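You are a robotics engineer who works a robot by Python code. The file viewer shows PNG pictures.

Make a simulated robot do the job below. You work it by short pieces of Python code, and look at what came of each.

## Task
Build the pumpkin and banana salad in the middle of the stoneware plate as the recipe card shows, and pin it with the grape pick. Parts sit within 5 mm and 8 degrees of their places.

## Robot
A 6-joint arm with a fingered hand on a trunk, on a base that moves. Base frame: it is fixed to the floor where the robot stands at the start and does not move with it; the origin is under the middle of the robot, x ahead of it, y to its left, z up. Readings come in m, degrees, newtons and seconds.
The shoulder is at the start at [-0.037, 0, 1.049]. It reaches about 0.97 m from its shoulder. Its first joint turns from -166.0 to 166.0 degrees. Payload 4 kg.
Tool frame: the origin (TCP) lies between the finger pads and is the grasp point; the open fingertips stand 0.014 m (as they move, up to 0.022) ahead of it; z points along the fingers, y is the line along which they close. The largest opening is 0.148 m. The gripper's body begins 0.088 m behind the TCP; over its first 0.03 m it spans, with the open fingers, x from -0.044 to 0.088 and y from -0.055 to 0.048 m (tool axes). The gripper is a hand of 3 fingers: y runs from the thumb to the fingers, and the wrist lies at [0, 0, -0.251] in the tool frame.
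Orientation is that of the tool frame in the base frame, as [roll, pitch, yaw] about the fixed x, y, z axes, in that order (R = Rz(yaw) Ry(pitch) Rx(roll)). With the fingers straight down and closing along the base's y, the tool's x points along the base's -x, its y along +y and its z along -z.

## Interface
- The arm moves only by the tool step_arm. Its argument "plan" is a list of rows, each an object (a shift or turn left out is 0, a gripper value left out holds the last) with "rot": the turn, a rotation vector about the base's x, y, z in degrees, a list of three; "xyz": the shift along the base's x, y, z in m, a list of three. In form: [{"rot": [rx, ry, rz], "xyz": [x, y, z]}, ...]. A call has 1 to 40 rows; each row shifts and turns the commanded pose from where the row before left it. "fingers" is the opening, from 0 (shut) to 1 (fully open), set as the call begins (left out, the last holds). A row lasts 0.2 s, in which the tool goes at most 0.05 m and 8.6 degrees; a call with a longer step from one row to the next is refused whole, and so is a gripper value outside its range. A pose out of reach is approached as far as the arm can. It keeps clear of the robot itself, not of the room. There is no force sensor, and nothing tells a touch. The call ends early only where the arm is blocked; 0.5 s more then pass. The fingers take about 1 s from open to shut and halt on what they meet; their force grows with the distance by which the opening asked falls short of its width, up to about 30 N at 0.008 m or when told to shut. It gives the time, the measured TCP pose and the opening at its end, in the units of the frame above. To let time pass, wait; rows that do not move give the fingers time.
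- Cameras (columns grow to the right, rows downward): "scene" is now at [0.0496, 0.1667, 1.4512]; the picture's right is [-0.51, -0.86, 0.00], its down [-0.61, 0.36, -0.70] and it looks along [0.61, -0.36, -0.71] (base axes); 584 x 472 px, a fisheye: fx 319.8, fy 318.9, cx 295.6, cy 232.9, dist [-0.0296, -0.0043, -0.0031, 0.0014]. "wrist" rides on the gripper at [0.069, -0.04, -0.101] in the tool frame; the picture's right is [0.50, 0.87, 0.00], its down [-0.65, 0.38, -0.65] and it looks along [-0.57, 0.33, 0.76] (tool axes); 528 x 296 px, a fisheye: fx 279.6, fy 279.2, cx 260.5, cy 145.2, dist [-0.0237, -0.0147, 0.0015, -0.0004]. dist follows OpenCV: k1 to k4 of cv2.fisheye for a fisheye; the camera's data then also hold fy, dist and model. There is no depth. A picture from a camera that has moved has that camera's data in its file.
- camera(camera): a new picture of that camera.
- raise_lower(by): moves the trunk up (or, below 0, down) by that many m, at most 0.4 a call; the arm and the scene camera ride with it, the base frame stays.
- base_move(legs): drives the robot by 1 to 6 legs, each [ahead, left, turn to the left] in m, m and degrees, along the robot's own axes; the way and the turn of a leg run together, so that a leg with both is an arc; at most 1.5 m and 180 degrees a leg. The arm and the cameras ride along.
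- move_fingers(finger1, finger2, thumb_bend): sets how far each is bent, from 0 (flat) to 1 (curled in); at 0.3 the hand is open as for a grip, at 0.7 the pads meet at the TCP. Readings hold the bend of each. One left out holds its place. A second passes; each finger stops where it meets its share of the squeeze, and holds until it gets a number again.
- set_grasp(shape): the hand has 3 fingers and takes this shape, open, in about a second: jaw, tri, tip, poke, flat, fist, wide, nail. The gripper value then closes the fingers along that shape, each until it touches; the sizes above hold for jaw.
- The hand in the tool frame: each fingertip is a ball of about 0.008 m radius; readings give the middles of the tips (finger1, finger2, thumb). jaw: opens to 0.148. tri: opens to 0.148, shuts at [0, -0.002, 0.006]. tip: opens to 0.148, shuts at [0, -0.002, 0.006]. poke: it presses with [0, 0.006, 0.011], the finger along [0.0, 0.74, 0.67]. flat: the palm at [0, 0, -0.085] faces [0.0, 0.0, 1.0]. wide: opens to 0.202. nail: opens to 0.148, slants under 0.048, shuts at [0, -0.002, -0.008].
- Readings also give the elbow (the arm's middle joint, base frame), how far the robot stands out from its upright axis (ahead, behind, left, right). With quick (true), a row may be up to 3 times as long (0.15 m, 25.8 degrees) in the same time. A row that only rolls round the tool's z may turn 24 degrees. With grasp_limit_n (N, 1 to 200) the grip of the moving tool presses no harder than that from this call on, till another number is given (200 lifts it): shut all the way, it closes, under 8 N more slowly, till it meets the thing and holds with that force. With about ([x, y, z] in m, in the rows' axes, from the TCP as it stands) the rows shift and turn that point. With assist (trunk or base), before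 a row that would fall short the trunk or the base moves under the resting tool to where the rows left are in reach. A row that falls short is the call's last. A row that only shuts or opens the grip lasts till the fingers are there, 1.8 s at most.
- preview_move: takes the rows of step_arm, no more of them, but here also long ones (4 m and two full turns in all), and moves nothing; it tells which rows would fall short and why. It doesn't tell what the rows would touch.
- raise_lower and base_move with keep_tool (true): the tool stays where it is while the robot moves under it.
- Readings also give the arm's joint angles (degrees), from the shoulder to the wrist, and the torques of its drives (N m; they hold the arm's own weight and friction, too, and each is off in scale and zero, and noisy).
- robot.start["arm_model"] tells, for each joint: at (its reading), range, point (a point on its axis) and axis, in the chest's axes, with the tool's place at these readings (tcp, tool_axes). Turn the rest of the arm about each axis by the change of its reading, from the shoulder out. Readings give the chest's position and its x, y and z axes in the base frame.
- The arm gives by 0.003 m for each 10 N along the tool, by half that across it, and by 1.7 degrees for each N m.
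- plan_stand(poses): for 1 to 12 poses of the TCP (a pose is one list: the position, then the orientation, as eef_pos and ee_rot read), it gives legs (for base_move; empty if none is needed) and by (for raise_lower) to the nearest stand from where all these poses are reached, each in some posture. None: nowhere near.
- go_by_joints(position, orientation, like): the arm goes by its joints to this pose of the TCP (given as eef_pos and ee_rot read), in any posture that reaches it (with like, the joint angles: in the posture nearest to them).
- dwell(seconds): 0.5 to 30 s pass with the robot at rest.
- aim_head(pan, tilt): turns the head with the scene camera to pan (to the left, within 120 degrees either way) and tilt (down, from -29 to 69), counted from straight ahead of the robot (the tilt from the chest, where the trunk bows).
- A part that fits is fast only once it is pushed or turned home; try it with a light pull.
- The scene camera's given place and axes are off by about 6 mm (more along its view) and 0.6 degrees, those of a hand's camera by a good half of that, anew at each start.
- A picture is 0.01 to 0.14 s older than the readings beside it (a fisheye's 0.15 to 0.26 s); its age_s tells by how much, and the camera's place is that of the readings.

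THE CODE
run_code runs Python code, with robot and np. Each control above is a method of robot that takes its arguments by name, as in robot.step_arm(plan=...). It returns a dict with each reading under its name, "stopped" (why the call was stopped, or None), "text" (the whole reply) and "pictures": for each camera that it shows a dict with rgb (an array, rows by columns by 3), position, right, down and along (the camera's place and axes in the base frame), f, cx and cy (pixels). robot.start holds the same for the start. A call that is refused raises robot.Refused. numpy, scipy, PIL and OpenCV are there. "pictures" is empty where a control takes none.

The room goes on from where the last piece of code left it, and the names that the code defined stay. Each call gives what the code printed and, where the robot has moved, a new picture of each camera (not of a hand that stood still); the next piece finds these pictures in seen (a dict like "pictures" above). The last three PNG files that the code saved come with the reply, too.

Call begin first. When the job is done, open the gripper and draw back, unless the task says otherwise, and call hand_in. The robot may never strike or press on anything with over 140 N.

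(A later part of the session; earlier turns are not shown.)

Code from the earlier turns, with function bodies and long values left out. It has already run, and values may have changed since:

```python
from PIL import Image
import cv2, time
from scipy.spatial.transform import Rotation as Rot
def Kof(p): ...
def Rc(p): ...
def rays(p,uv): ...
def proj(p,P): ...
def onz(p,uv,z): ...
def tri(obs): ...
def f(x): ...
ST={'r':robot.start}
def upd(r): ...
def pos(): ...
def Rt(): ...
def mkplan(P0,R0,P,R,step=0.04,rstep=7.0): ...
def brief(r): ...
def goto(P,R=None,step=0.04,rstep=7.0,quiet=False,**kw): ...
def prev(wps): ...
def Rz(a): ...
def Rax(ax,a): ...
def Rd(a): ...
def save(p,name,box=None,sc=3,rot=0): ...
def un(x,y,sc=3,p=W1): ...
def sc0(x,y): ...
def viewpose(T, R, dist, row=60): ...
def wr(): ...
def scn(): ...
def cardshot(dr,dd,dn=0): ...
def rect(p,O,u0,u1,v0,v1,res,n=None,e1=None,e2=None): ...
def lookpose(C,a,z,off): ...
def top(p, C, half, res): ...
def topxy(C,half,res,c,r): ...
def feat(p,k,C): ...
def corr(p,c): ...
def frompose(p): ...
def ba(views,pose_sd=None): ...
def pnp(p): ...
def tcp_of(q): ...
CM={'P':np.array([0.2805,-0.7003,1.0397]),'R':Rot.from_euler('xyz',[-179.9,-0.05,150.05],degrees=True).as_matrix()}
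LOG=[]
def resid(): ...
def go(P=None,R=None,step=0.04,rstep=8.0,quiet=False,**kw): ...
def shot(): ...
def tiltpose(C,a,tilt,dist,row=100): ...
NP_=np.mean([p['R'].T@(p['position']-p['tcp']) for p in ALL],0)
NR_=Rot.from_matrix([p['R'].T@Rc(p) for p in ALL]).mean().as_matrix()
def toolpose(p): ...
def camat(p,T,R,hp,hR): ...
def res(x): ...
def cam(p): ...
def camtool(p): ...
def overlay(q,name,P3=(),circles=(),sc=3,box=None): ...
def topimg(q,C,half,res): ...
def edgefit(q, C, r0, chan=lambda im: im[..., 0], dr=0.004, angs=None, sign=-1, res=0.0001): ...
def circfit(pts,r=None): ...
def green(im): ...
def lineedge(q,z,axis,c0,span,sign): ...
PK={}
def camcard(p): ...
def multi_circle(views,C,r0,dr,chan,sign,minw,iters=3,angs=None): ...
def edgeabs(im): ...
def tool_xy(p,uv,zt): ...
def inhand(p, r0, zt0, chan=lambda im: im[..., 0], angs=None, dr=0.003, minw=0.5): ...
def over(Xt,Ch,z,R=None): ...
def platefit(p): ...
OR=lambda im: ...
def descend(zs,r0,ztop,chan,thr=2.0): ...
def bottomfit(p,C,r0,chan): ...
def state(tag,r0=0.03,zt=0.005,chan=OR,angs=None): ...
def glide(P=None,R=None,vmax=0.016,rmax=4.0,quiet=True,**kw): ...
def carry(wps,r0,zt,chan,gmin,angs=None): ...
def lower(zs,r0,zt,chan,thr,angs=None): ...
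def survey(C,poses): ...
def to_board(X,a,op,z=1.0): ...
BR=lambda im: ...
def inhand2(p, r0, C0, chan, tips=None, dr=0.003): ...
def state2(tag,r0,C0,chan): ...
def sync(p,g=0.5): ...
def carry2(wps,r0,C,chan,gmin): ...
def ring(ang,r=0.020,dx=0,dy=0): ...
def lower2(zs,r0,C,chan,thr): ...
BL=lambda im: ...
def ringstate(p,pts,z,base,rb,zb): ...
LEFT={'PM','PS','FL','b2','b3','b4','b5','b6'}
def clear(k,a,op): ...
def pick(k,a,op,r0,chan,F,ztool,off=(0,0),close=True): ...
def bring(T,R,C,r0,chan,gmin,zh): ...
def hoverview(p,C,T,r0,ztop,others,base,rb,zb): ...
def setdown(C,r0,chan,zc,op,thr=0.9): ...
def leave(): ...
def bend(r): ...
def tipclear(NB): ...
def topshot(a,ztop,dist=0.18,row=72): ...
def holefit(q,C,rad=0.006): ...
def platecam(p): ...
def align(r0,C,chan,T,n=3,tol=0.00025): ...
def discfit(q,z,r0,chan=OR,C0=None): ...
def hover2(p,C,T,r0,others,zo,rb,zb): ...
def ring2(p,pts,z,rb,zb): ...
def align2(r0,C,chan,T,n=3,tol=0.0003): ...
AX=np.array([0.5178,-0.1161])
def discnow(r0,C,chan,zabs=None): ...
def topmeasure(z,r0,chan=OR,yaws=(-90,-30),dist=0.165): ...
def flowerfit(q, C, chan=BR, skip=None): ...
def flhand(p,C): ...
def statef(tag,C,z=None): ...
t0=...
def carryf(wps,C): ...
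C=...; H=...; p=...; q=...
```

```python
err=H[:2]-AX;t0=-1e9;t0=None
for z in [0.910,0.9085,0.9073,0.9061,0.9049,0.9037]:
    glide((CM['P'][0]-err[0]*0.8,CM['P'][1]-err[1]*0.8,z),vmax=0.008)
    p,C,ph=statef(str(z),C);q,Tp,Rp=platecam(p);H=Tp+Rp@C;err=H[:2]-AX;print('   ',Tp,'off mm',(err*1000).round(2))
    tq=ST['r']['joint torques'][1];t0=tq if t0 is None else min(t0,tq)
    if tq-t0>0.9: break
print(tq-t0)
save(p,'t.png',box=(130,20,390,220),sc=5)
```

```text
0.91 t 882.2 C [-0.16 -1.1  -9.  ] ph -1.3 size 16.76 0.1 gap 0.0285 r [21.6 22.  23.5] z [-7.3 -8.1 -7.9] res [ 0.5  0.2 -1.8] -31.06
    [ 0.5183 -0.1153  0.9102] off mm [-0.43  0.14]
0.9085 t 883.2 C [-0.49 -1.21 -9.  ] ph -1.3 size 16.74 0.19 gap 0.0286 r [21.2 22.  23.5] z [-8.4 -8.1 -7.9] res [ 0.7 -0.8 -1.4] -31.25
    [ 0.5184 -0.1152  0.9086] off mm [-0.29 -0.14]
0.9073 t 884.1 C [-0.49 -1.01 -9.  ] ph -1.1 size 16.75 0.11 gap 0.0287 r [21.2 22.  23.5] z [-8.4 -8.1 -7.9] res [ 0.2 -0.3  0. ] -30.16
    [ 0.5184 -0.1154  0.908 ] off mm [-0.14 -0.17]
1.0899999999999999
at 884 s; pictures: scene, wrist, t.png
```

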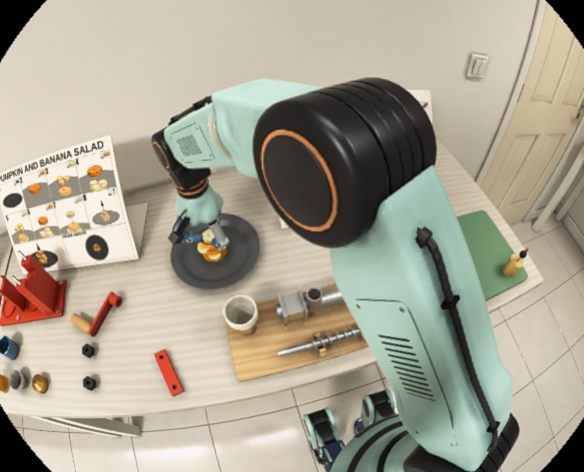

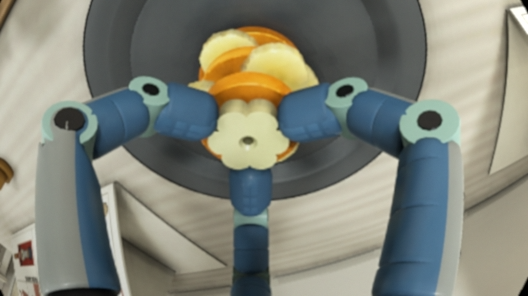

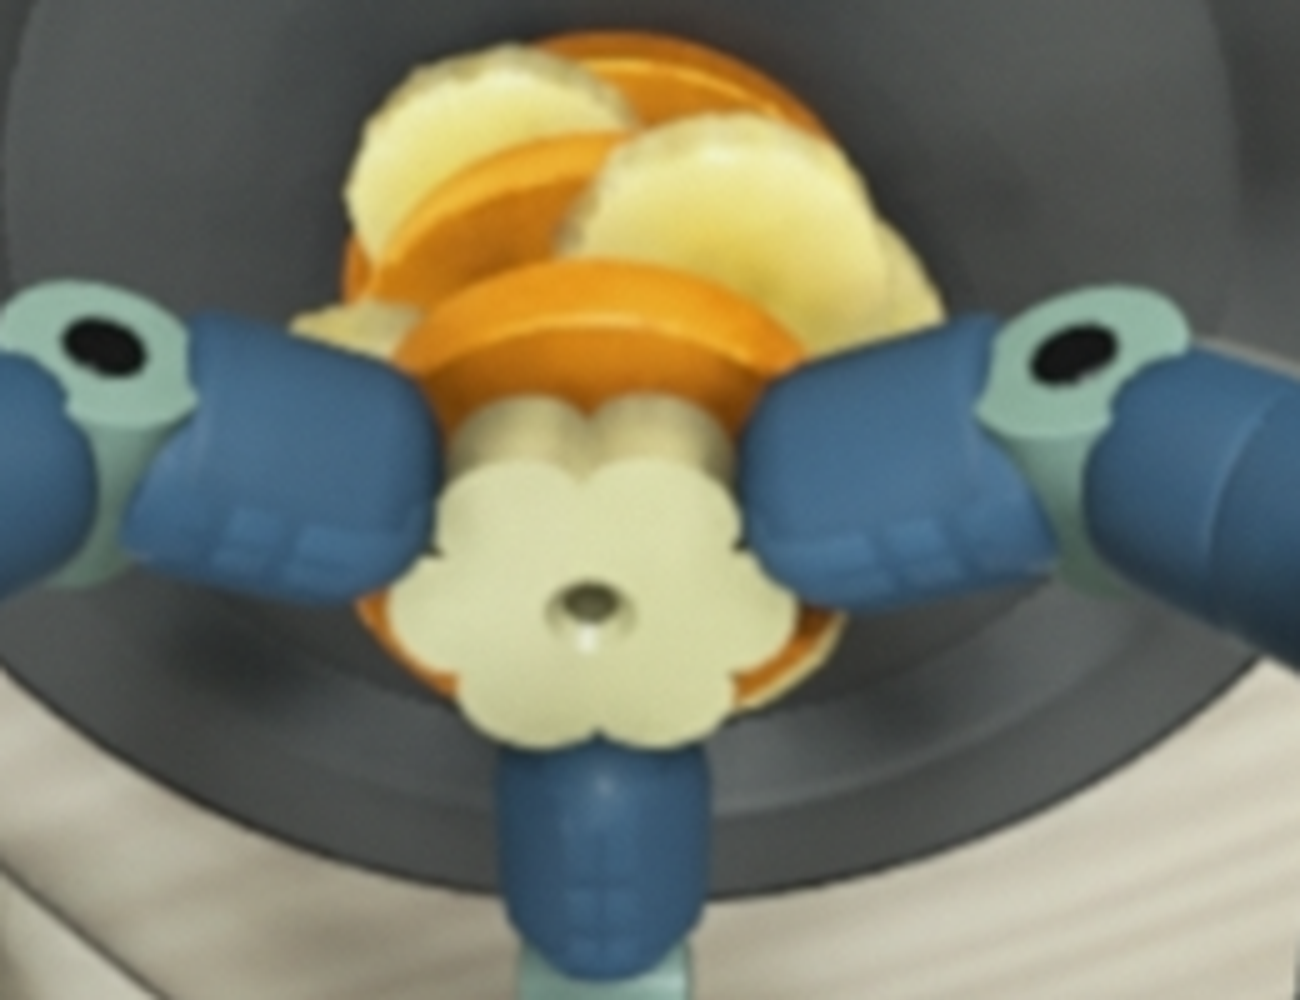

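```python
glide(CM['P']+[0,0,0.0011])
upd(robot.step_arm(plan=[{}],fingers=0.29));p,C,ph=statef('open',C)
glide(CM['P']+[0,0,0.045],vmax=0.008)
upd(robot.set_grasp(shape='tri'))
for a in (-90,-30):
    p=topshot(a,0.915,0.165);q,Tp,Rp=platecam(p)
    F=flowerfit(q,[*AX,0.9148],lambda im:im[...,2]);x,e=discfit(q,0.9065,0.023)
    print(a,'flower off',((F[0][:2]-AX)*1000).round(2),F[1:],'PS off',((x[:2]-AX)*1000).round(2),'cam',q['position'])
topimg(q,[*AX,0.9148],0.04,0.0001).save('t.png');TS3=p
```

```text
open t 886.2 C [-0.21 -1.74 -9.  ] ph -1.4 size 16.69 0.11 gap 0.0425 r [29.2 29.9 29. ] z [-8.1 -8.8 -8.7] res [ 0.2 -0.3 -1.1] -30.95
-90 flower off [-1.07 -0.6 ] (np.float64(1.4737244175392128), array([0.0099, 0.0072]), np.float64(6.370875581289273e-05)) PS off [-0.28 -0.71] cam [ 0.5178 -0.1163  1.0794]
-30 flower off [-0.72  0.08] (np.float64(2.3628995622947855), array([0.0097, 0.0073]), np.float64(5.760581959999211e-05)) PS off [-0.14 -0.06] cam [ 0.5147 -0.1164  1.0801]
at 897 s; pictures: scene, wrist, t.png
```

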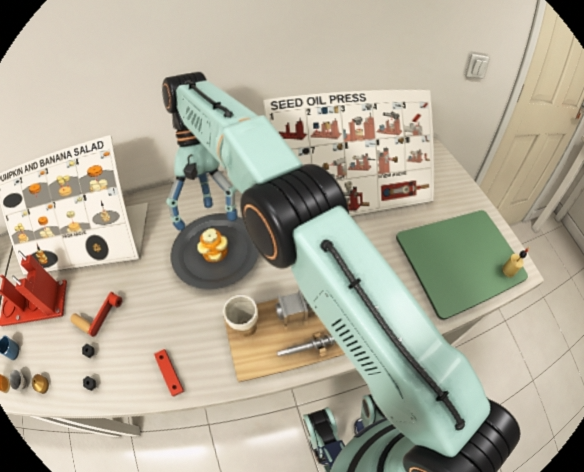

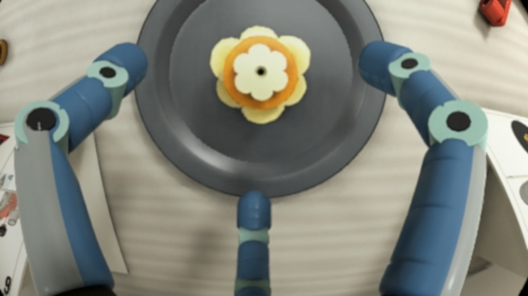

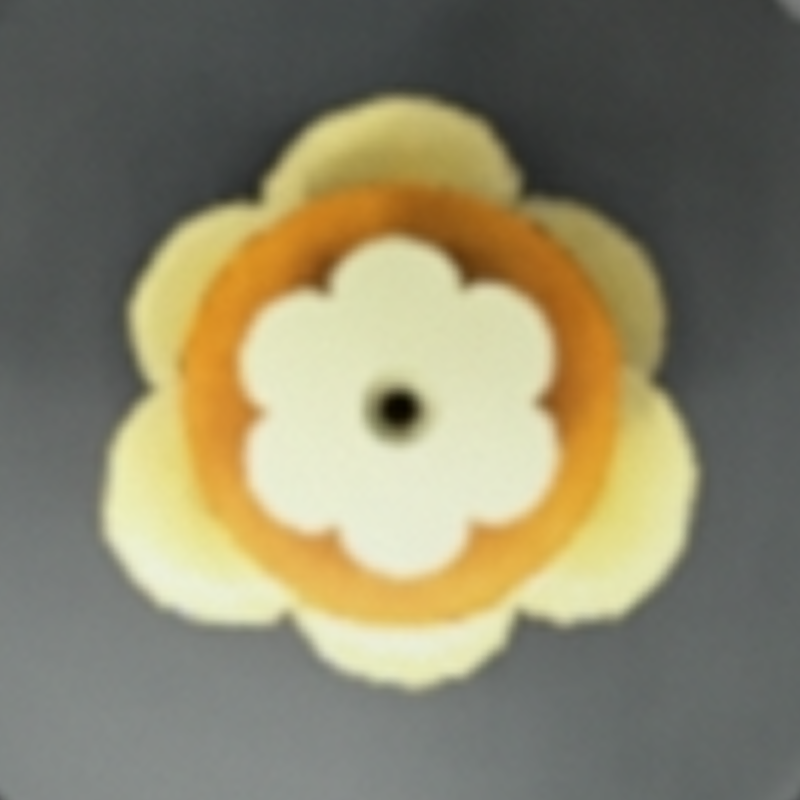

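```python
LEFT.discard('FL')
go(CM['P']+[0,0,0.03],Rd(-60),quiet=True,fingers=0.4)
go((0.45,-0.25,1.03),quiet=True);go((0.40,-0.5,1.04),quiet=True)
G=PK['grape'];glide((G[0],G[1],1.04),vmax=0.04);p=shot();sync(p,0.7)
GV=[]
for a in (-150,-105,-15,-60):
    go((G[0],G[1],0.985),Rd(a),step=0.02,quiet=True);GV.append(shot())
def darkblob(q,X,rad):
    u,v=proj(q,X)[0];im=cv2.resize(q['rgb'],None,fx=6,fy=6,interpolation=cv2.INTER_CUBIC).astype(float);u=(u+.5)*6-.5;v=(v+.5)*6-.5
    R=rad/np.linalg.norm(X-q['position'])*280*6
    yy,xx=np.mgrid[:im.shape[0],:im.shape[1]];m=np.hypot(xx-u,yy-v)<R
    return im,m,xx,yy
Image.fromarray(np.hstack([np.array(overlay(cam(p),None,[PK[k] for k in PK],sc=5,box=(214,30,294,170))) for p in GV])).save('t.png')
```

```text
at 916 s; pictures: scene, wrist, t.png
```

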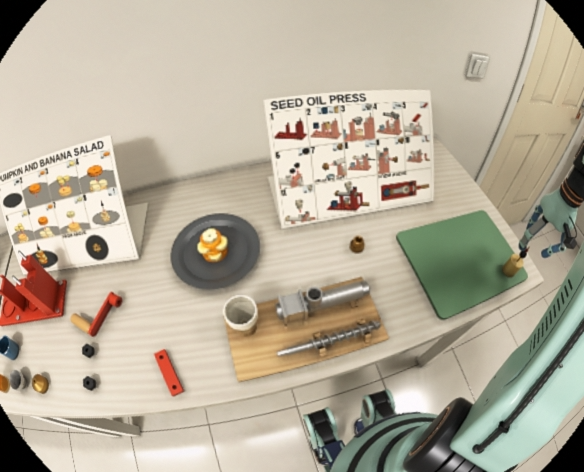

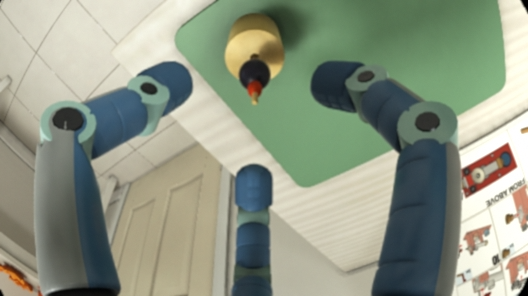

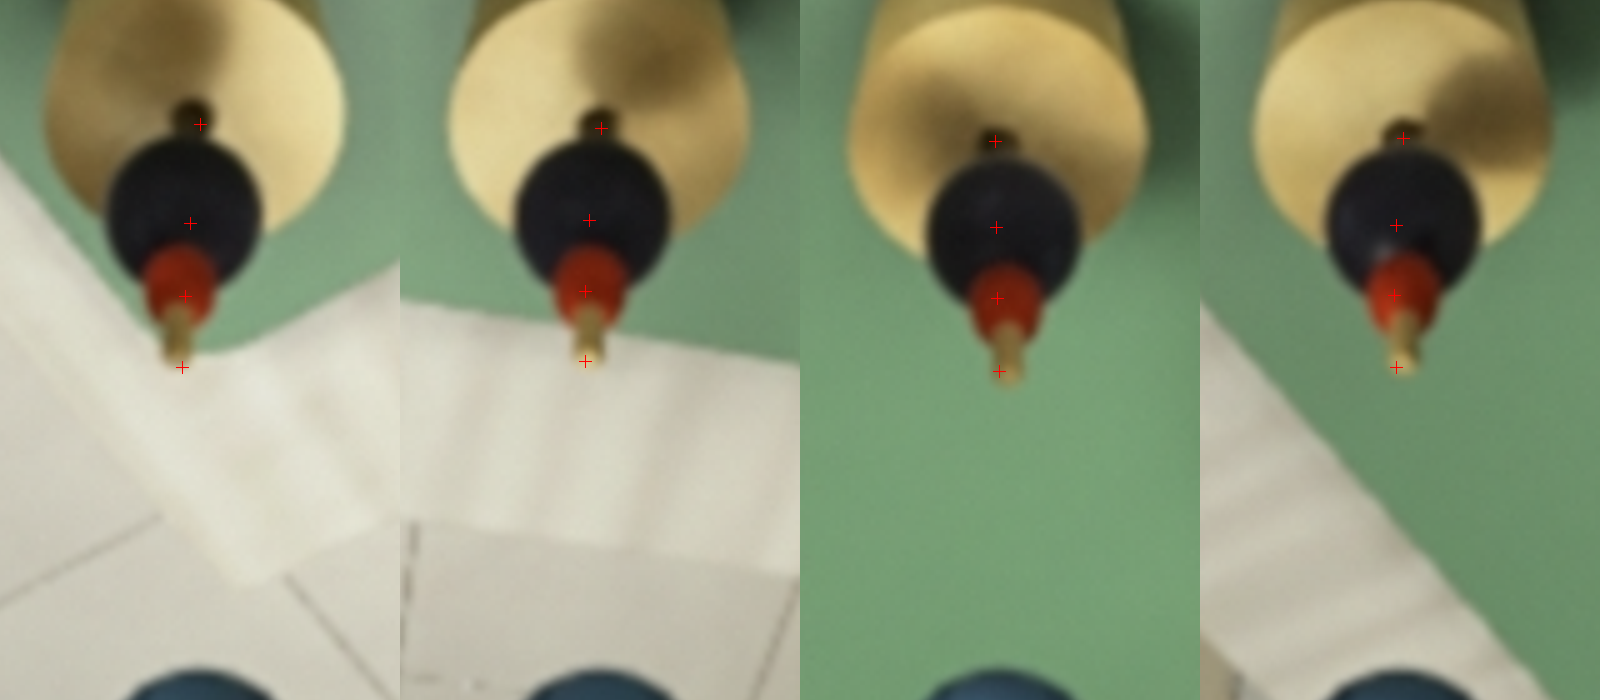

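```python
f2={'hole':[(192,119),(599,127),(997,145),(1403,137)],'grape':[(184,216),(593,221),(1003,236),(1403,228)],'top':[(178,356),(588,360),(1008,375),(1403,363)]}
for k,v in f2.items():
    X,e=tri([(cam(p),(214+(a[0]-400*i)/5-0.5,30+a[1]/5-0.5)) for i,(p,a) in enumerate(zip(GV,v))]);print(k,X,e,PK[k]);PK[k+'2']=X
G=np.array([*PK['grape2'][:2],0.9332])
upd(robot.step_arm(plan=[{}],fingers=0.24))
glide((G[0],G[1],0.940),vmax=0.008);p=shot();print(resid())
overlay(camtool(p),'t.png',[[0,0,0.0068],[0,0,0.0068-0.0315],[0,0,0.0068+0.0286]],[([0,0,0.0068],0.009,'v')],sc=6,box=(170,40,340,220))
```

```text
hole [ 0.2583 -0.7858  0.9052] [0.0009, 0.0002, 0.0006, 0.0004] [ 0.2586 -0.7864  0.9046]
grape [ 0.2575 -0.7854  0.9343] [0.0007, 0.0003, 0.0002, 0.0002] [ 0.2573 -0.7864  0.9332]
top [ 0.2572 -0.7852  0.9647] [0.0005, 0.0005, 0.0001, 0.0002] [ 0.2571 -0.786   0.9647]
(array([-0.7428, -1.3666, -0.4   ]), array([ 0.8139, -1.4927, -2.7998]))
at 920 s; pictures: scene, wrist, t.png
```

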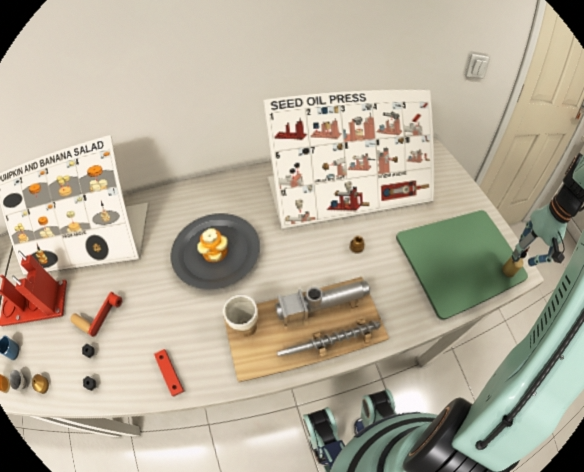

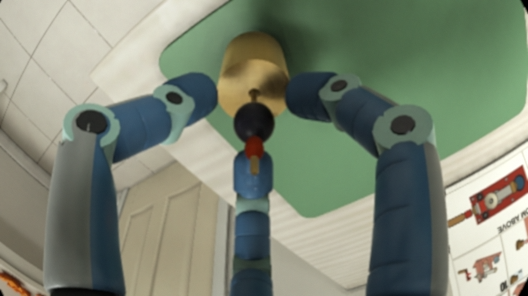

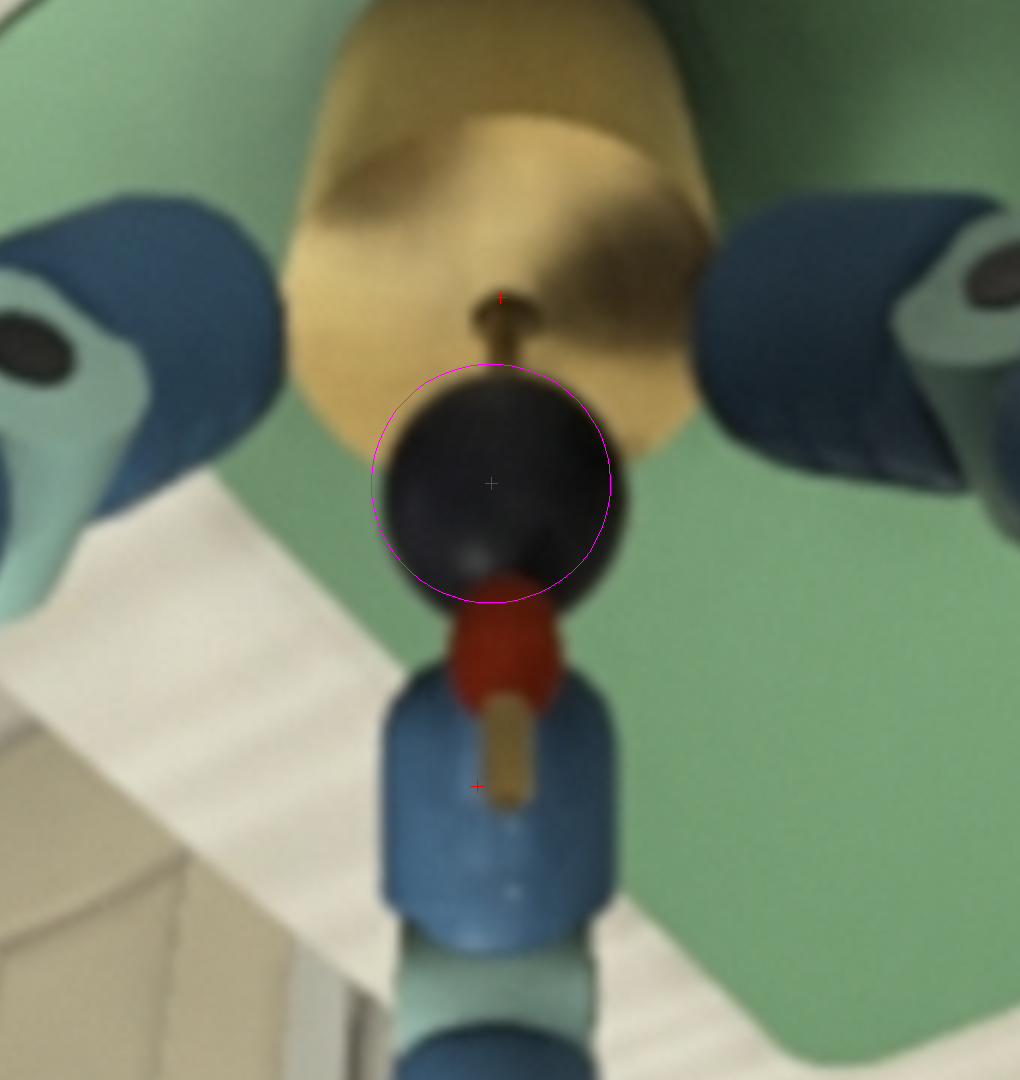

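```python
for P,a,b in LOG[-22:]: print(P.round(4),a.round(1),b.round(2))
print(ST['r']['text'])
```

```text
[ 0.5189 -0.1154  0.93  ] [-1.4  0.2  1.2] [-0.27 -0.73 -0.1 ]
[ 0.5189 -0.1154  0.913 ] [-0.3 -0.1 -1.2] [-0.27 -0.73 -0.1 ]
[ 0.5179 -0.1151  0.91  ] [ 0.6  0.2 -1.7] [-0.27 -0.73 -0.1 ]
[ 0.5182 -0.1152  0.9085] [ 0.7 -0.8 -1.3] [-0.27 -0.73 -0.1 ]
[ 0.5185 -0.1151  0.9073] [ 0.3 -0.3  0. ] [-0.27 -0.73 -0.1 ]
[ 0.5185 -0.1151  0.9084] [ 0.2 -0.3 -1. ] [-0.27 -0.73 -0.1 ]
[ 0.5185 -0.1151  0.9534] [-0.3 -0.8 -0.9] [-0.27 -0.73 -0.1 ]
[ 0.5185 -0.1151  0.9723] [ 0.2 -0.9 -0.3] [-0.27 -0.73 -0.1 ]
[ 0.5269 -0.1397  0.9723] [ 1.1 -1.6 -0.7] [-0.61 -0.36 -0.15]
[ 0.5269 -0.1397  0.9623] [ 0.6 -0.2 -2.1] [-0.62 -0.64  0.04]
[ 0.5273 -0.1396  0.9723] [-0.8 -0.3  0.8] [-0.62 -0.64 -0.06]
[ 0.5427 -0.12    0.9723] [-2.2 -1.2 -0.4] [ 0.22 -0.86 -2.76]
[ 0.5427 -0.12    0.9623] [-2.  -1.7 -0.2] [ 0.3  -0.91 -2.89]
[ 0.5416 -0.1207  0.9921] [-1.2 -1.3 -1.1] [ 0.86 -1.35 -2.5 ]
[ 0.45 -0.25  1.03] [-1.1 -0.1 -1.3] [ 0.91 -1.44 -2.5 ]
[ 0.4  -0.5   1.04] [-2.6 -0.4  0.4] [ 0.99 -1.39 -2.4 ]
[ 0.2573 -0.7864  1.04  ] [-1.7 -0.5 -0.2] [ 1.04 -1.48 -2.5 ]
[ 0.2573 -0.7864  0.985 ] [-0.5 -1.6 -0.9] [-1.58 -0.86 -2.7 ]
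[ 0.2573 -0.7864  0.985 ] [ 0.  -1.2 -0.5] [-0.62 -1.8  -2.3 ]
[ 0.2573 -0.7864  0.985 ] [-0.2 -1.1 -0.4] [ 1.85 -0.43 -2.3 ]
[ 0.2573 -0.7864  0.985 ] [-0.2 -1.2 -0.4] [ 0.81 -1.49 -2.9 ]
[ 0.2575 -0.7854  0.94  ] [-0.6 -1.2 -0.4] [ 0.81 -1.49 -2.8 ]
clock: 919.8
eef_pos: [0.2568, -0.7868, 0.9396]
ee_rot: [178.3, 0.0, 117.2]
finger_gap: 0.0346
shape: tri
bend: [0.61, 0.61, 0.61]
fingertips: [[0.0227, 0.013, 0.0062], [-0.0222, 0.0128, 0.0068], [-0.0002, -0.0263, 0.006]]
joint angles: [59.7, 20.3, 0.0, 102.0, 13.3, 53.2, -94.9]
joint torques: [1.47, -23.62, 0.6, -4.54, 0.08, -0.05, -0.16]
elbow: [0.1236, -0.517, 1.3658]
trunk travel left (down, up): [-0.202, 0.115]
robot x, y, heading: [0.0206, -0.3756, -0.1]
stands out: [0.3, 0.308, 0.35, 0.469]
chest position: [-0.0463, -0.3764, 1.057]
chest axes: [[0.984, -0.0044, -0.1781], [0.0045, 1.0, 0.0], [0.1781, -0.0008, 0.984]]
head pan, tilt: [-14.9, 52.1]
at 920 s; pictures: none, as the robot has not moved
```

```python
def fullsync(p,g=1.0):
    R2=Rc(p)@NR_.T;T2=p['position']-R2@NP_
    CM['P']=CM['P']+g*(0.5*(p['tcp']+T2)-CM['P'])
    Rm=Rot.from_matrix([p['R'],R2]).mean().as_matrix()
    CM['R']=Rot.from_rotvec(g*Rot.from_matrix(Rm@CM['R'].T).as_rotvec()).as_matrix()@CM['R']
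fullsync(p)
glide((G[0],G[1],0.945),Rd(-60),vmax=0.004,rmax=1.5);p=shot();fullsync(p,0.5);print(resid())
glide((G[0],G[1],0.9400),Rd(-60),vmax=0.004);p=shot();print(resid())
overlay(camtool(p),'t.png',[[0,0,0.0065],[0,0,0.0065-0.0315],[0,0,0.0065+0.0286]],[([0,0,0.0065],0.009,'v')],sc=6,box=(170,40,340,220))
```

```text
(array([0.7637, 0.1813, 0.377 ]), array([-0.0321,  0.0257,  0.0556]))
(array([0.9572, 0.6334, 0.5   ]), array([-0.0501,  0.0866,  0.1   ]))
at 923 s; pictures: scene, wrist, t.png
```

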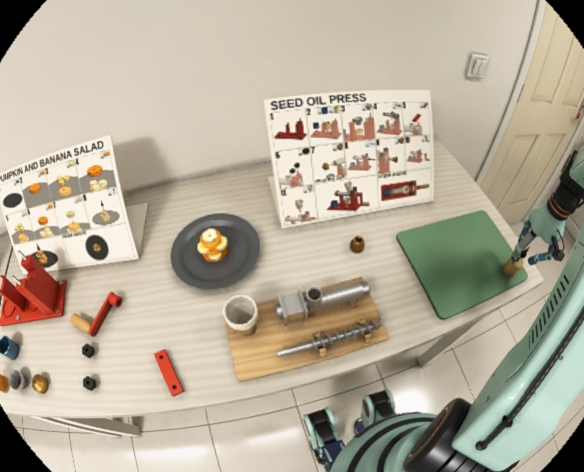

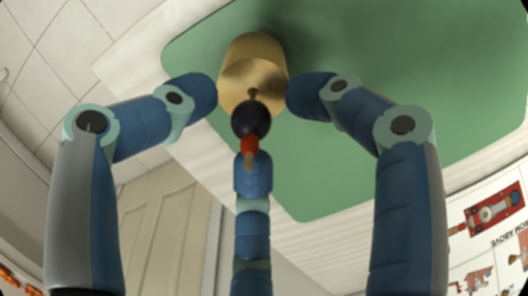

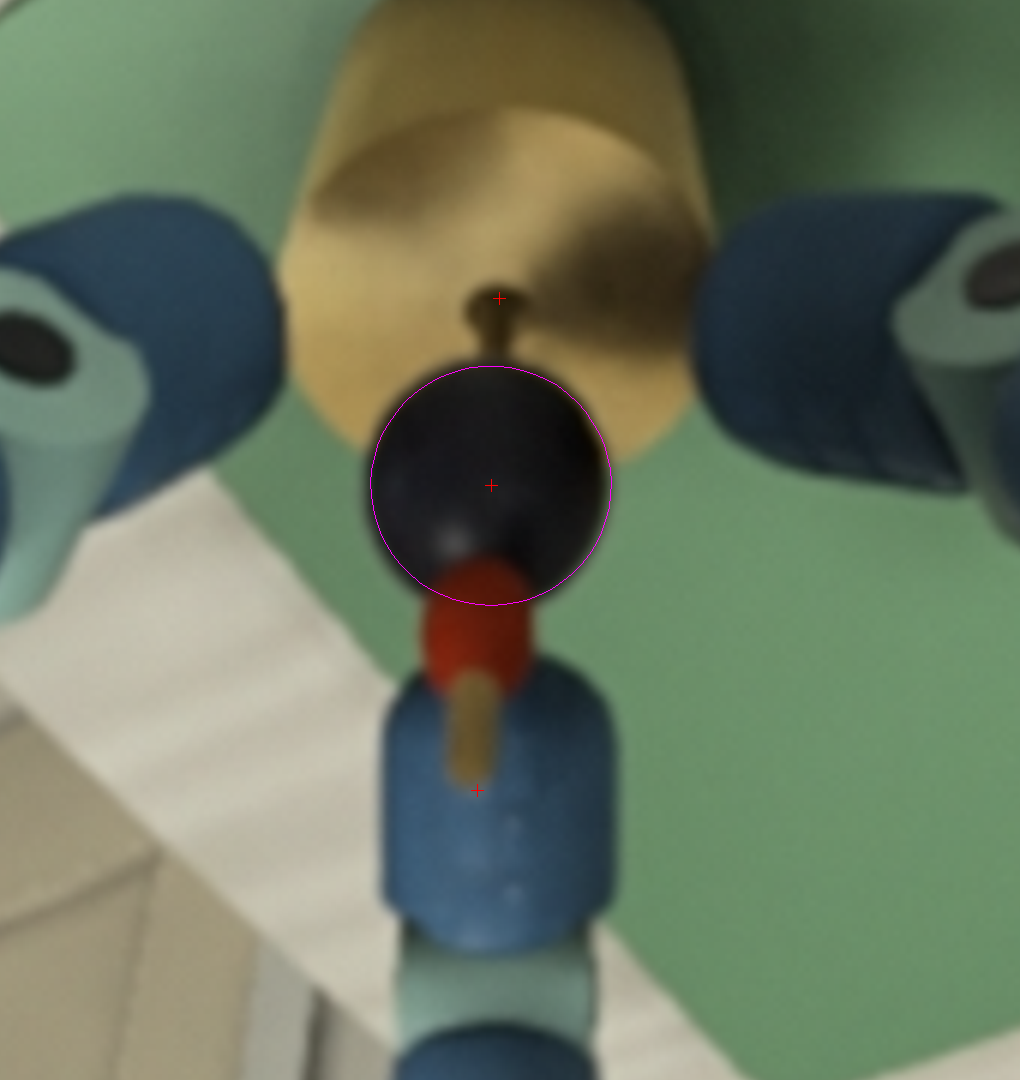

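```python
upd(robot.step_arm(plan=[{}],fingers=0.0,grasp_limit_n=4));p=shot();print(ST['r']['finger_gap'],p['tips'])
def pkview(p,sc=5): return np.array(overlay(camtool(p),None,[[0,0,0.0065],[0,0,0.0065-0.0315],[0,0,0.0065+0.0286],[0,0,0.076]],sc=sc,box=(195,20,315,200)))
a=pkview(p)
glide(CM['P']+[0,0,0.008],vmax=0.004);p=shot();print(ST['r']['finger_gap'],p['tips'],resid())
b=pkview(p)
Image.fromarray(np.hstack([a,b])).save('t.png')
```

```text
0.0151 [[ 0.0139  0.0077  0.006 ]
 [-0.0148  0.0082  0.005 ]
 [ 0.0002 -0.0148  0.006 ]]
0.015 [[ 0.0139  0.0077  0.006 ]
 [-0.0148  0.0082  0.005 ]
 [ 0.0002 -0.0148  0.006 ]] (array([-0.2428, -0.0666, -0.9   ]), array([-0.0501,  0.0866,  0.1   ]))
at 927 s; pictures: scene, wrist, t.png
```

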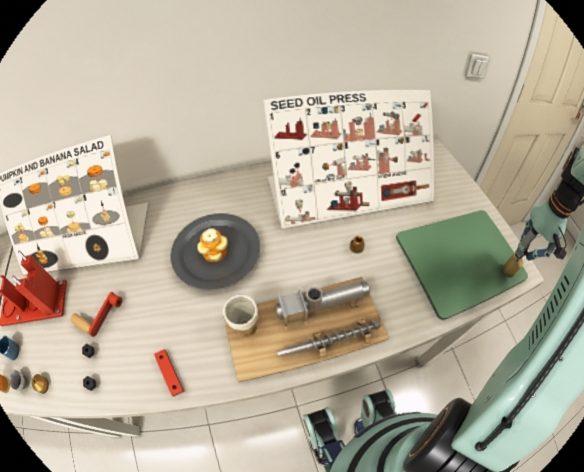

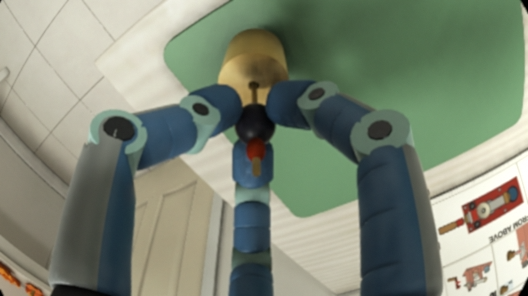

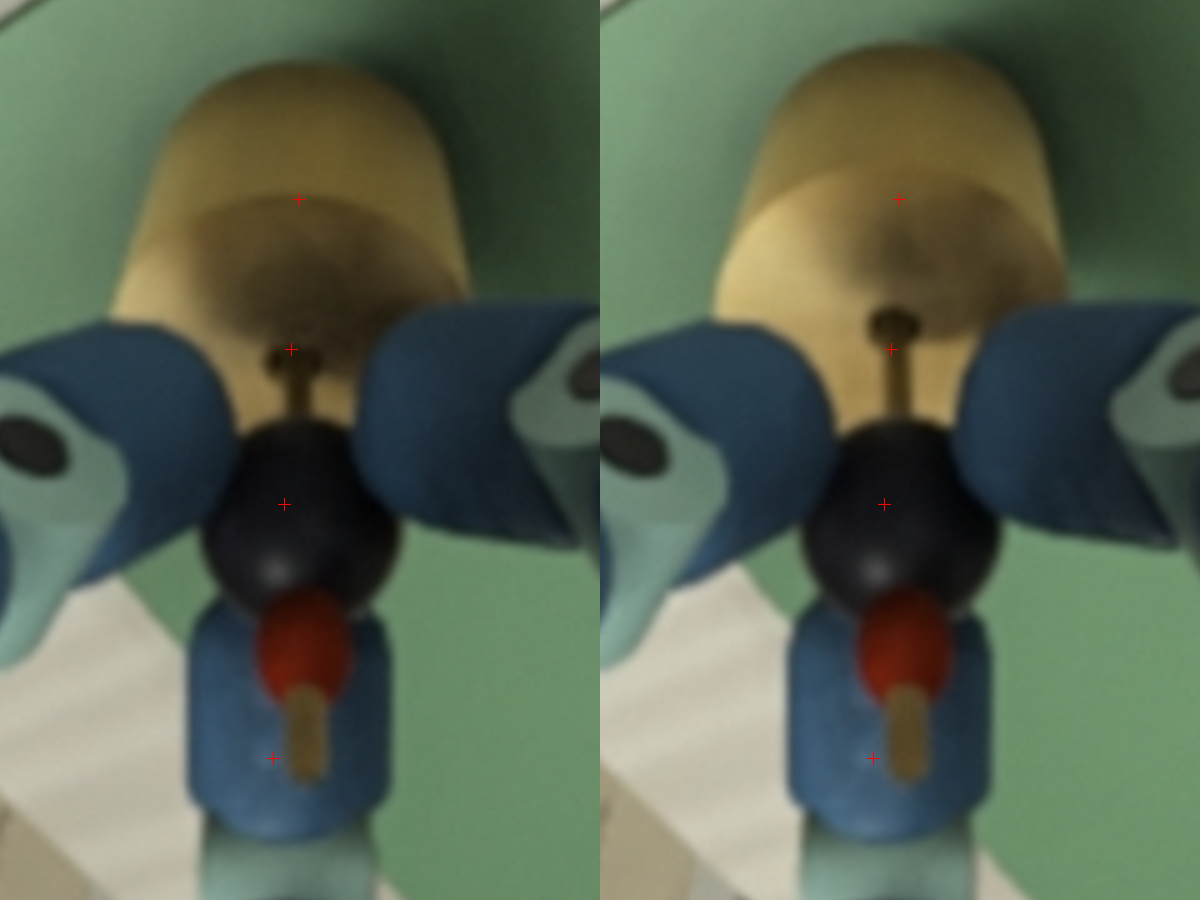

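```python
glide(CM['P']+[0,0,0.02],vmax=0.005);p=shot();a=pkview(p)
glide(CM['P']+[0,0,0.03],vmax=0.005);p=shot();b=pkview(p)
glide(CM['P']+[0,0,0.035],vmax=0.008);glide(CM['P']+[0.06,0.07,0]);p=shot();c=pkview(p);print(ST['r']['finger_gap'],CM['P'],resid())
Image.fromarray(np.hstack([a,b,c])).save('t.png')
```

```text
0.0155 [ 0.3175 -0.7154  1.033 ] (array([ 0.7572, -0.7666,  0.7   ]), array([-0.0501,  0.0866,  0.1   ]))
at 936 s; pictures: scene, wrist, t.png
```

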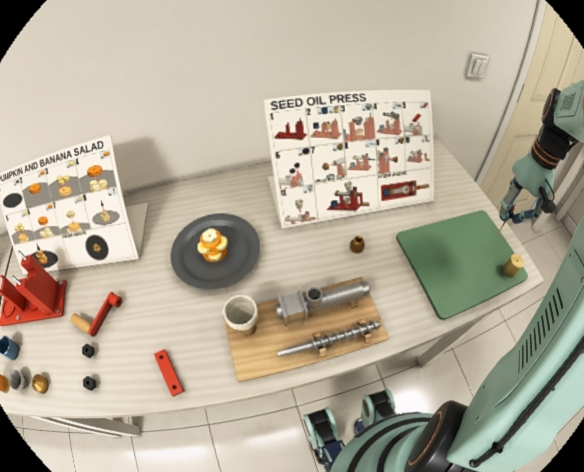

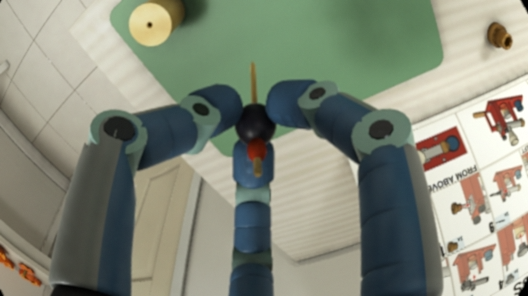

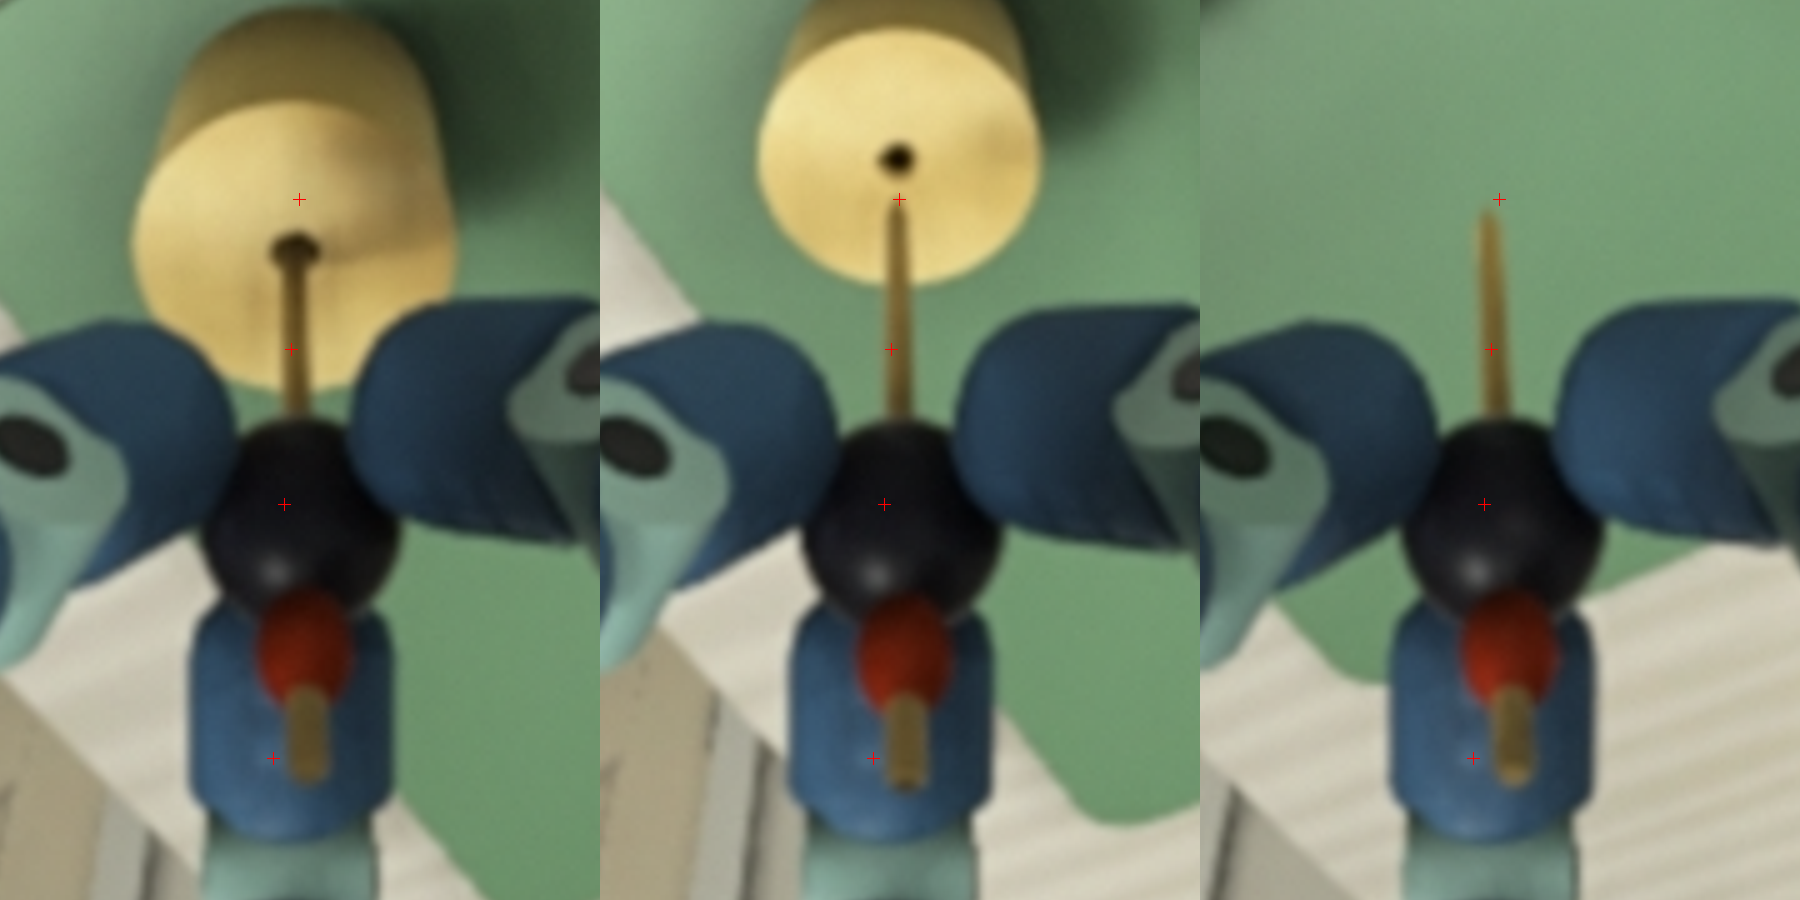

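```python
def stickfit(p,chan=lambda im:im[...,0]-im[...,1]*0.9,rows=(70,100)):
    im=p['rgb'].astype(np.float32);g=chan(im);cs=[];amp=[]
    def prof(r,c0,hw):
        c0=int(round(c0));s=g[r,c0-hw:c0+hw+1];s=s-0.5*(s[:2].mean()+s[-2:].mean());s=np.clip(s,0,None);w=np.clip(s-0.25*s.max(),0,None)
        return c0-hw+(w*np.arange(len(s))).sum()/max(w.sum(),1e-6),s.sum()
    c=253.5
    for r in range(rows[1],rows[0]-1,-1):
        c,a=prof(r,c,7);cs.append((r,c));amp.append(a)
    cs=np.array(cs);k=np.polyfit(cs[:,0],cs[:,1],1)
    rr=np.arange(rows[0]+6,48,-1);A=np.array([prof(r,np.polyval(k,r),7)[1] for r in rr]);A0=A[:4].mean();Ab=A[-4:].mean()
    lv=Ab+0.3*(A0-Ab);i=np.argmax(A<lv);rt=rr[i-1]-(A[i-1]-lv)/(A[i-1]-A[i])
    # the stub above the bead, seen against the far finger
    g2=im[...,0]-im[...,2];col=g2[160:185,244:272];w=np.clip(col[6:11].mean(0)-0.5*(col[6:11].mean(0).max()+col[6:11].mean(0).min()),0,None);ct=244+(w*np.arange(len(w))).sum()/w.sum()
    s=g2[166:186,int(round(ct))-1:int(round(ct))+2].mean(1);lv=0.5*(s[:4].mean()+s[-3:].mean());i=np.argmax(s<lv);re=166+i-1+(s[i-1]-lv)/(s[i-1]-s[i])
    return np.array([np.polyval(k,rt),rt]),np.array([ct,re-3.0])
ZTOP=-0.0250;ZTIP=0.0755
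def pickpose(p,chan=None,show=True):
    a,b=stickfit(p) if chan is None else stickfit(p,chan)
    tip=tool_xy(p,a,ZTIP);tp=tool_xy(p,b,ZTOP);d=(tip-tp)/np.linalg.norm(tip-tp)
    if show: print('px',a.round(2),b.round(2),'tip',(tip*1000).round(2),'top',(tp*1000).round(2),'tilt',np.degrees(d[:2]).round(2),'gap',ST['r']['finger_gap'])
    return tip,tp,d
for i in range(4):
    p=shot();pickpose(p);robot.dwell(seconds=1.5)
for i in range(2):
    upd(robot.step_arm(plan=[{'xyz':[0.01,0,0]},{'xyz':[-0.01,0,0]}]*2));p=shot();tip,tp,d=pickpose(p)
overlay(camtool(p),'t.png',[tip,tp,tp+d*0.0315],[(tp+d*0.0315,0.009,'v')],sc=6,box=(195,40,315,200))
```

```text
px [252.21  61.57] [256.95 173.85] tip [-1.87 -0.55 75.5 ] top [  0.21   3.16 -25.  ] tilt [-1.19 -2.11] gap 0.0155
px [256.68  58.19] [251.66 176.39] tip [ 1.74  0.78 75.5 ] top [ -1.98   2.16 -25.  ] tilt [ 2.12 -0.79] gap 0.0151
px [254.68  59.22] [254.42 175.45] tip [ 0.43  0.02 75.5 ] top [ -1.01   2.79 -25.  ] tilt [ 0.82 -1.58] gap 0.0159
px [254.74  59.31] [254.39 175.44] tip [ 0.39  0.08 75.5 ] top [ -1.01   2.78 -25.  ] tilt [ 0.8  -1.54] gap 0.0159
px [250.7  64.2] [257.02 172.33] tip [-4.06 -0.46 75.5 ] top [  0.93   2.78 -25.  ] tilt [-2.84 -1.85] gap 0.0152
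px [251.09  65.11] [256.76 172.44] tip [-4.52  0.1  75.5 ] top [  0.83   2.73 -25.  ] tilt [-3.04 -1.5 ] gap 0.0152
at 948 s; pictures: scene, wrist, t.png
```

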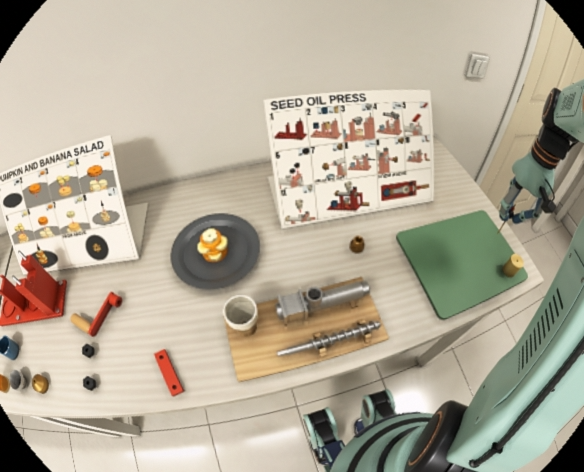

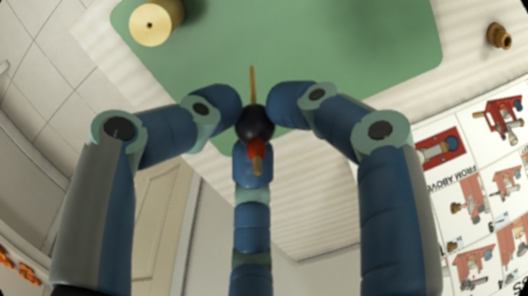

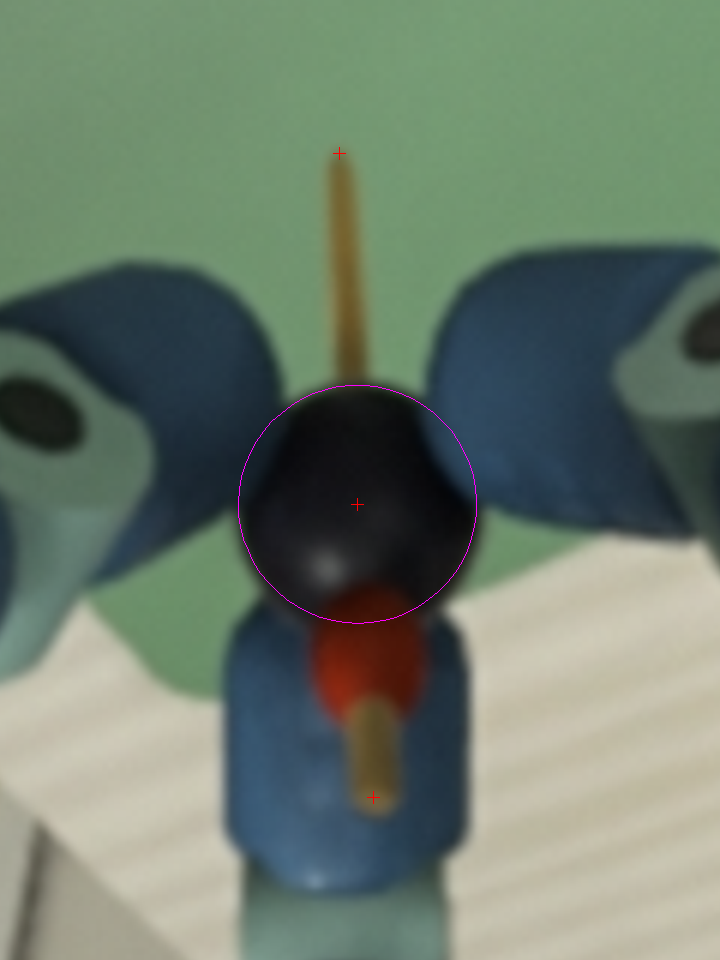

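```python
def fingershift(p,ref):
    out=[]
    for (x0,y0,x1,y1) in [(186,96,216,124),(303,82,333,108),(236,180,270,205)]:
        a=cv2.cvtColor(ref['rgb'],cv2.COLOR_RGB2GRAY).astype(np.float32)[y0:y1,x0:x1];b=cv2.cvtColor(p['rgb'],cv2.COLOR_RGB2GRAY).astype(np.float32)[y0-4:y1+4,x0-4:x1+4]
        a=cv2.resize(a,None,fx=6,fy=6,interpolation=cv2.INTER_CUBIC);b=cv2.resize(b,None,fx=6,fy=6,interpolation=cv2.INTER_CUBIC)
        m=cv2.matchTemplate(b,a,cv2.TM_CCOEFF_NORMED);i=np.unravel_index(m.argmax(),m.shape);out.append(((i[1]-24)/6,(i[0]-24)/6))
    return np.round(out,1).tolist()
ref=shot()
def series(n):
    for i in range(n):
        p=shot();tip,tp,d=pickpose(p,show=False);print(ST['r']['clock'],'tip',(tip[:2]*1000).round(1),'grape',((tp+d*0.0315)[:2]*1000).round(1),'fingers px',fingershift(p,ref),ST['r']['finger_gap'])
series(12)
```

```text
948.7 tip [-2.5  0.9] grape [-0.9  2.1] fingers px [[0.0, 0.0], [0.0, 0.0], [0.0, 0.0]] 0.0155
949.2 tip [-2.5  0.8] grape [-0.8  2.1] fingers px [[0.0, 0.0], [0.0, 0.0], [0.0, 0.0]] 0.0155
949.8 tip [-2.6  0.9] grape [-0.9  2.1] fingers px [[0.0, 0.0], [0.0, 0.0], [0.0, 0.0]] 0.0155
950.3 tip [-2.5  0.8] grape [-0.8  2. ] fingers px [[0.0, 0.0], [0.0, 0.0], [0.0, 0.0]] 0.0155
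950.8 tip [-3.5 -0.8] grape [-0.7  2.1] fingers px [[0.3, 0.5], [0.3, -0.5], [0.5, 0.0]] 0.016
951.3 tip [-3.5 -1. ] grape [-0.6  2.1] fingers px [[0.5, 0.7], [0.3, -0.5], [0.5, 0.0]] 0.016
951.8 tip [-3.4 -1.1] grape [-0.6  2.1] fingers px [[0.3, 0.5], [0.3, -0.5], [0.5, 0.0]] 0.016
952.3 tip [-3.4 -1.1] grape [-0.6  2.1] fingers px [[0.5, 0.7], [0.3, -0.5], [0.5, 0.0]] 0.016
952.8 tip [-3.  -1.1] grape [-0.6  2.2] fingers px [[0.5, 0.7], [0.5, -0.2], [0.5, 0.0]] 0.0161
953.3 tip [-1.  -0.8] grape [-0.9  2.2] fingers px [[0.5, 0.7], [0.8, 1.0], [0.2, 0.0]] 0.0161
953.8 tip [-1.2 -0.7] grape [-1.   2.3] fingers px [[0.5, 0.7], [0.8, 1.0], [0.2, 0.0]] 0.0161
954.4 tip [-1.2 -0.7] grape [-1.   2.3] fingers px [[0.5, 0.7], [0.8, 1.0], [0.2, 0.0]] 0.0161
at 954 s; pictures: scene, wrist
```

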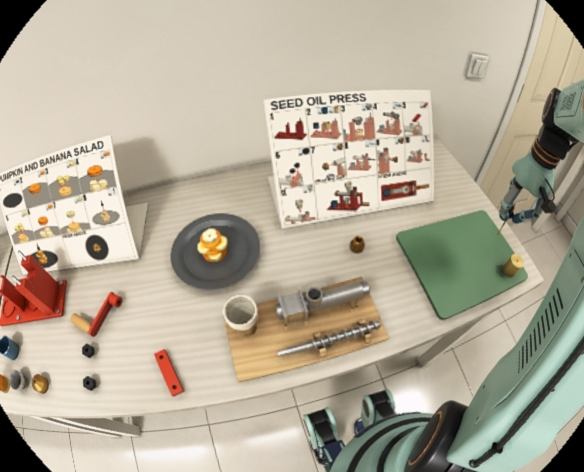

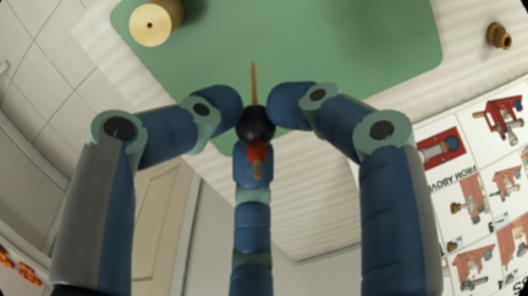

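```python
upd(robot.step_arm(plan=[{}],fingers=0.0,grasp_limit_n=8))
ref=shot();series(14)
p=shot();print(p['tips'],ST['r']['bend']);Image.fromarray(pkview(p)).save('t.png')
```

```text
956.0 tip [-1.5 -1.9] grape [-1.   2.3] fingers px [[-0.2, 0.0], [0.0, 0.0], [0.0, 0.0]] 0.0153
956.5 tip [-1.4 -1.9] grape [-1.   2.3] fingers px [[-0.2, 0.0], [0.0, 0.0], [0.0, 0.0]] 0.0153
957.0 tip [-1.4 -2. ] grape [-1.   2.3] fingers px [[-0.2, 0.0], [0.0, 0.0], [0.0, 0.0]] 0.0153
957.5 tip [-1.3 -2. ] grape [-0.9  2.2] fingers px [[-0.2, 0.0], [0.0, 0.0], [0.0, 0.0]] 0.0153
958.0 tip [-1.3 -2. ] grape [-0.9  2.2] fingers px [[-0.2, 0.0], [0.0, 0.0], [0.0, 0.0]] 0.015
958.5 tip [-1.7 -1.7] grape [-1.1  2.1] fingers px [[-0.2, -0.2], [-0.3, 0.7], [-0.3, 0.0]] 0.0149
959.0 tip [-1.6 -1.6] grape [-0.9  2.1] fingers px [[0.2, -0.2], [-0.2, 0.5], [0.2, 0.0]] 0.0148
959.5 tip [-1.6 -1.6] grape [-0.9  2.1] fingers px [[0.2, -0.2], [-0.2, 0.5], [0.2, 0.0]] 0.0148
960.1 tip [-1.6 -1.6] grape [-0.9  2.1] fingers px [[0.2, -0.2], [-0.2, 0.5], [0.2, 0.0]] 0.0148
960.6 tip [-1.6 -1.4] grape [-0.8  2. ] fingers px [[0.3, -0.2], [-0.2, 0.5], [0.2, -0.2]] 0.0145
961.1 tip [-1.7 -1.4] grape [-0.8  2. ] fingers px [[0.3, -0.2], [-0.2, 0.5], [0.2, -0.2]] 0.0145
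961.6 tip [-1.6 -1.4] grape [-0.8  2. ] fingers px [[0.3, -0.2], [-0.2, 0.5], [0.2, -0.2]] 0.0145
962.1 tip [-1.6 -1.4] grape [-0.8  2. ] fingers px [[0.3, -0.2], [-0.2, 0.5], [0.2, -0.2]] 0.0145
962.6 tip [-1.7 -1.4] grape [-0.8  2. ] fingers px [[0.3, -0.2], [-0.2, 0.5], [0.2, -0.2]] 0.0145
[[ 0.0137  0.0084  0.0057]
 [-0.0137  0.0084  0.0044]
 [-0.0001 -0.0129  0.006 ]] [0.66, 0.66, 0.67]
at 963 s; pictures: scene, wrist, t.png
```

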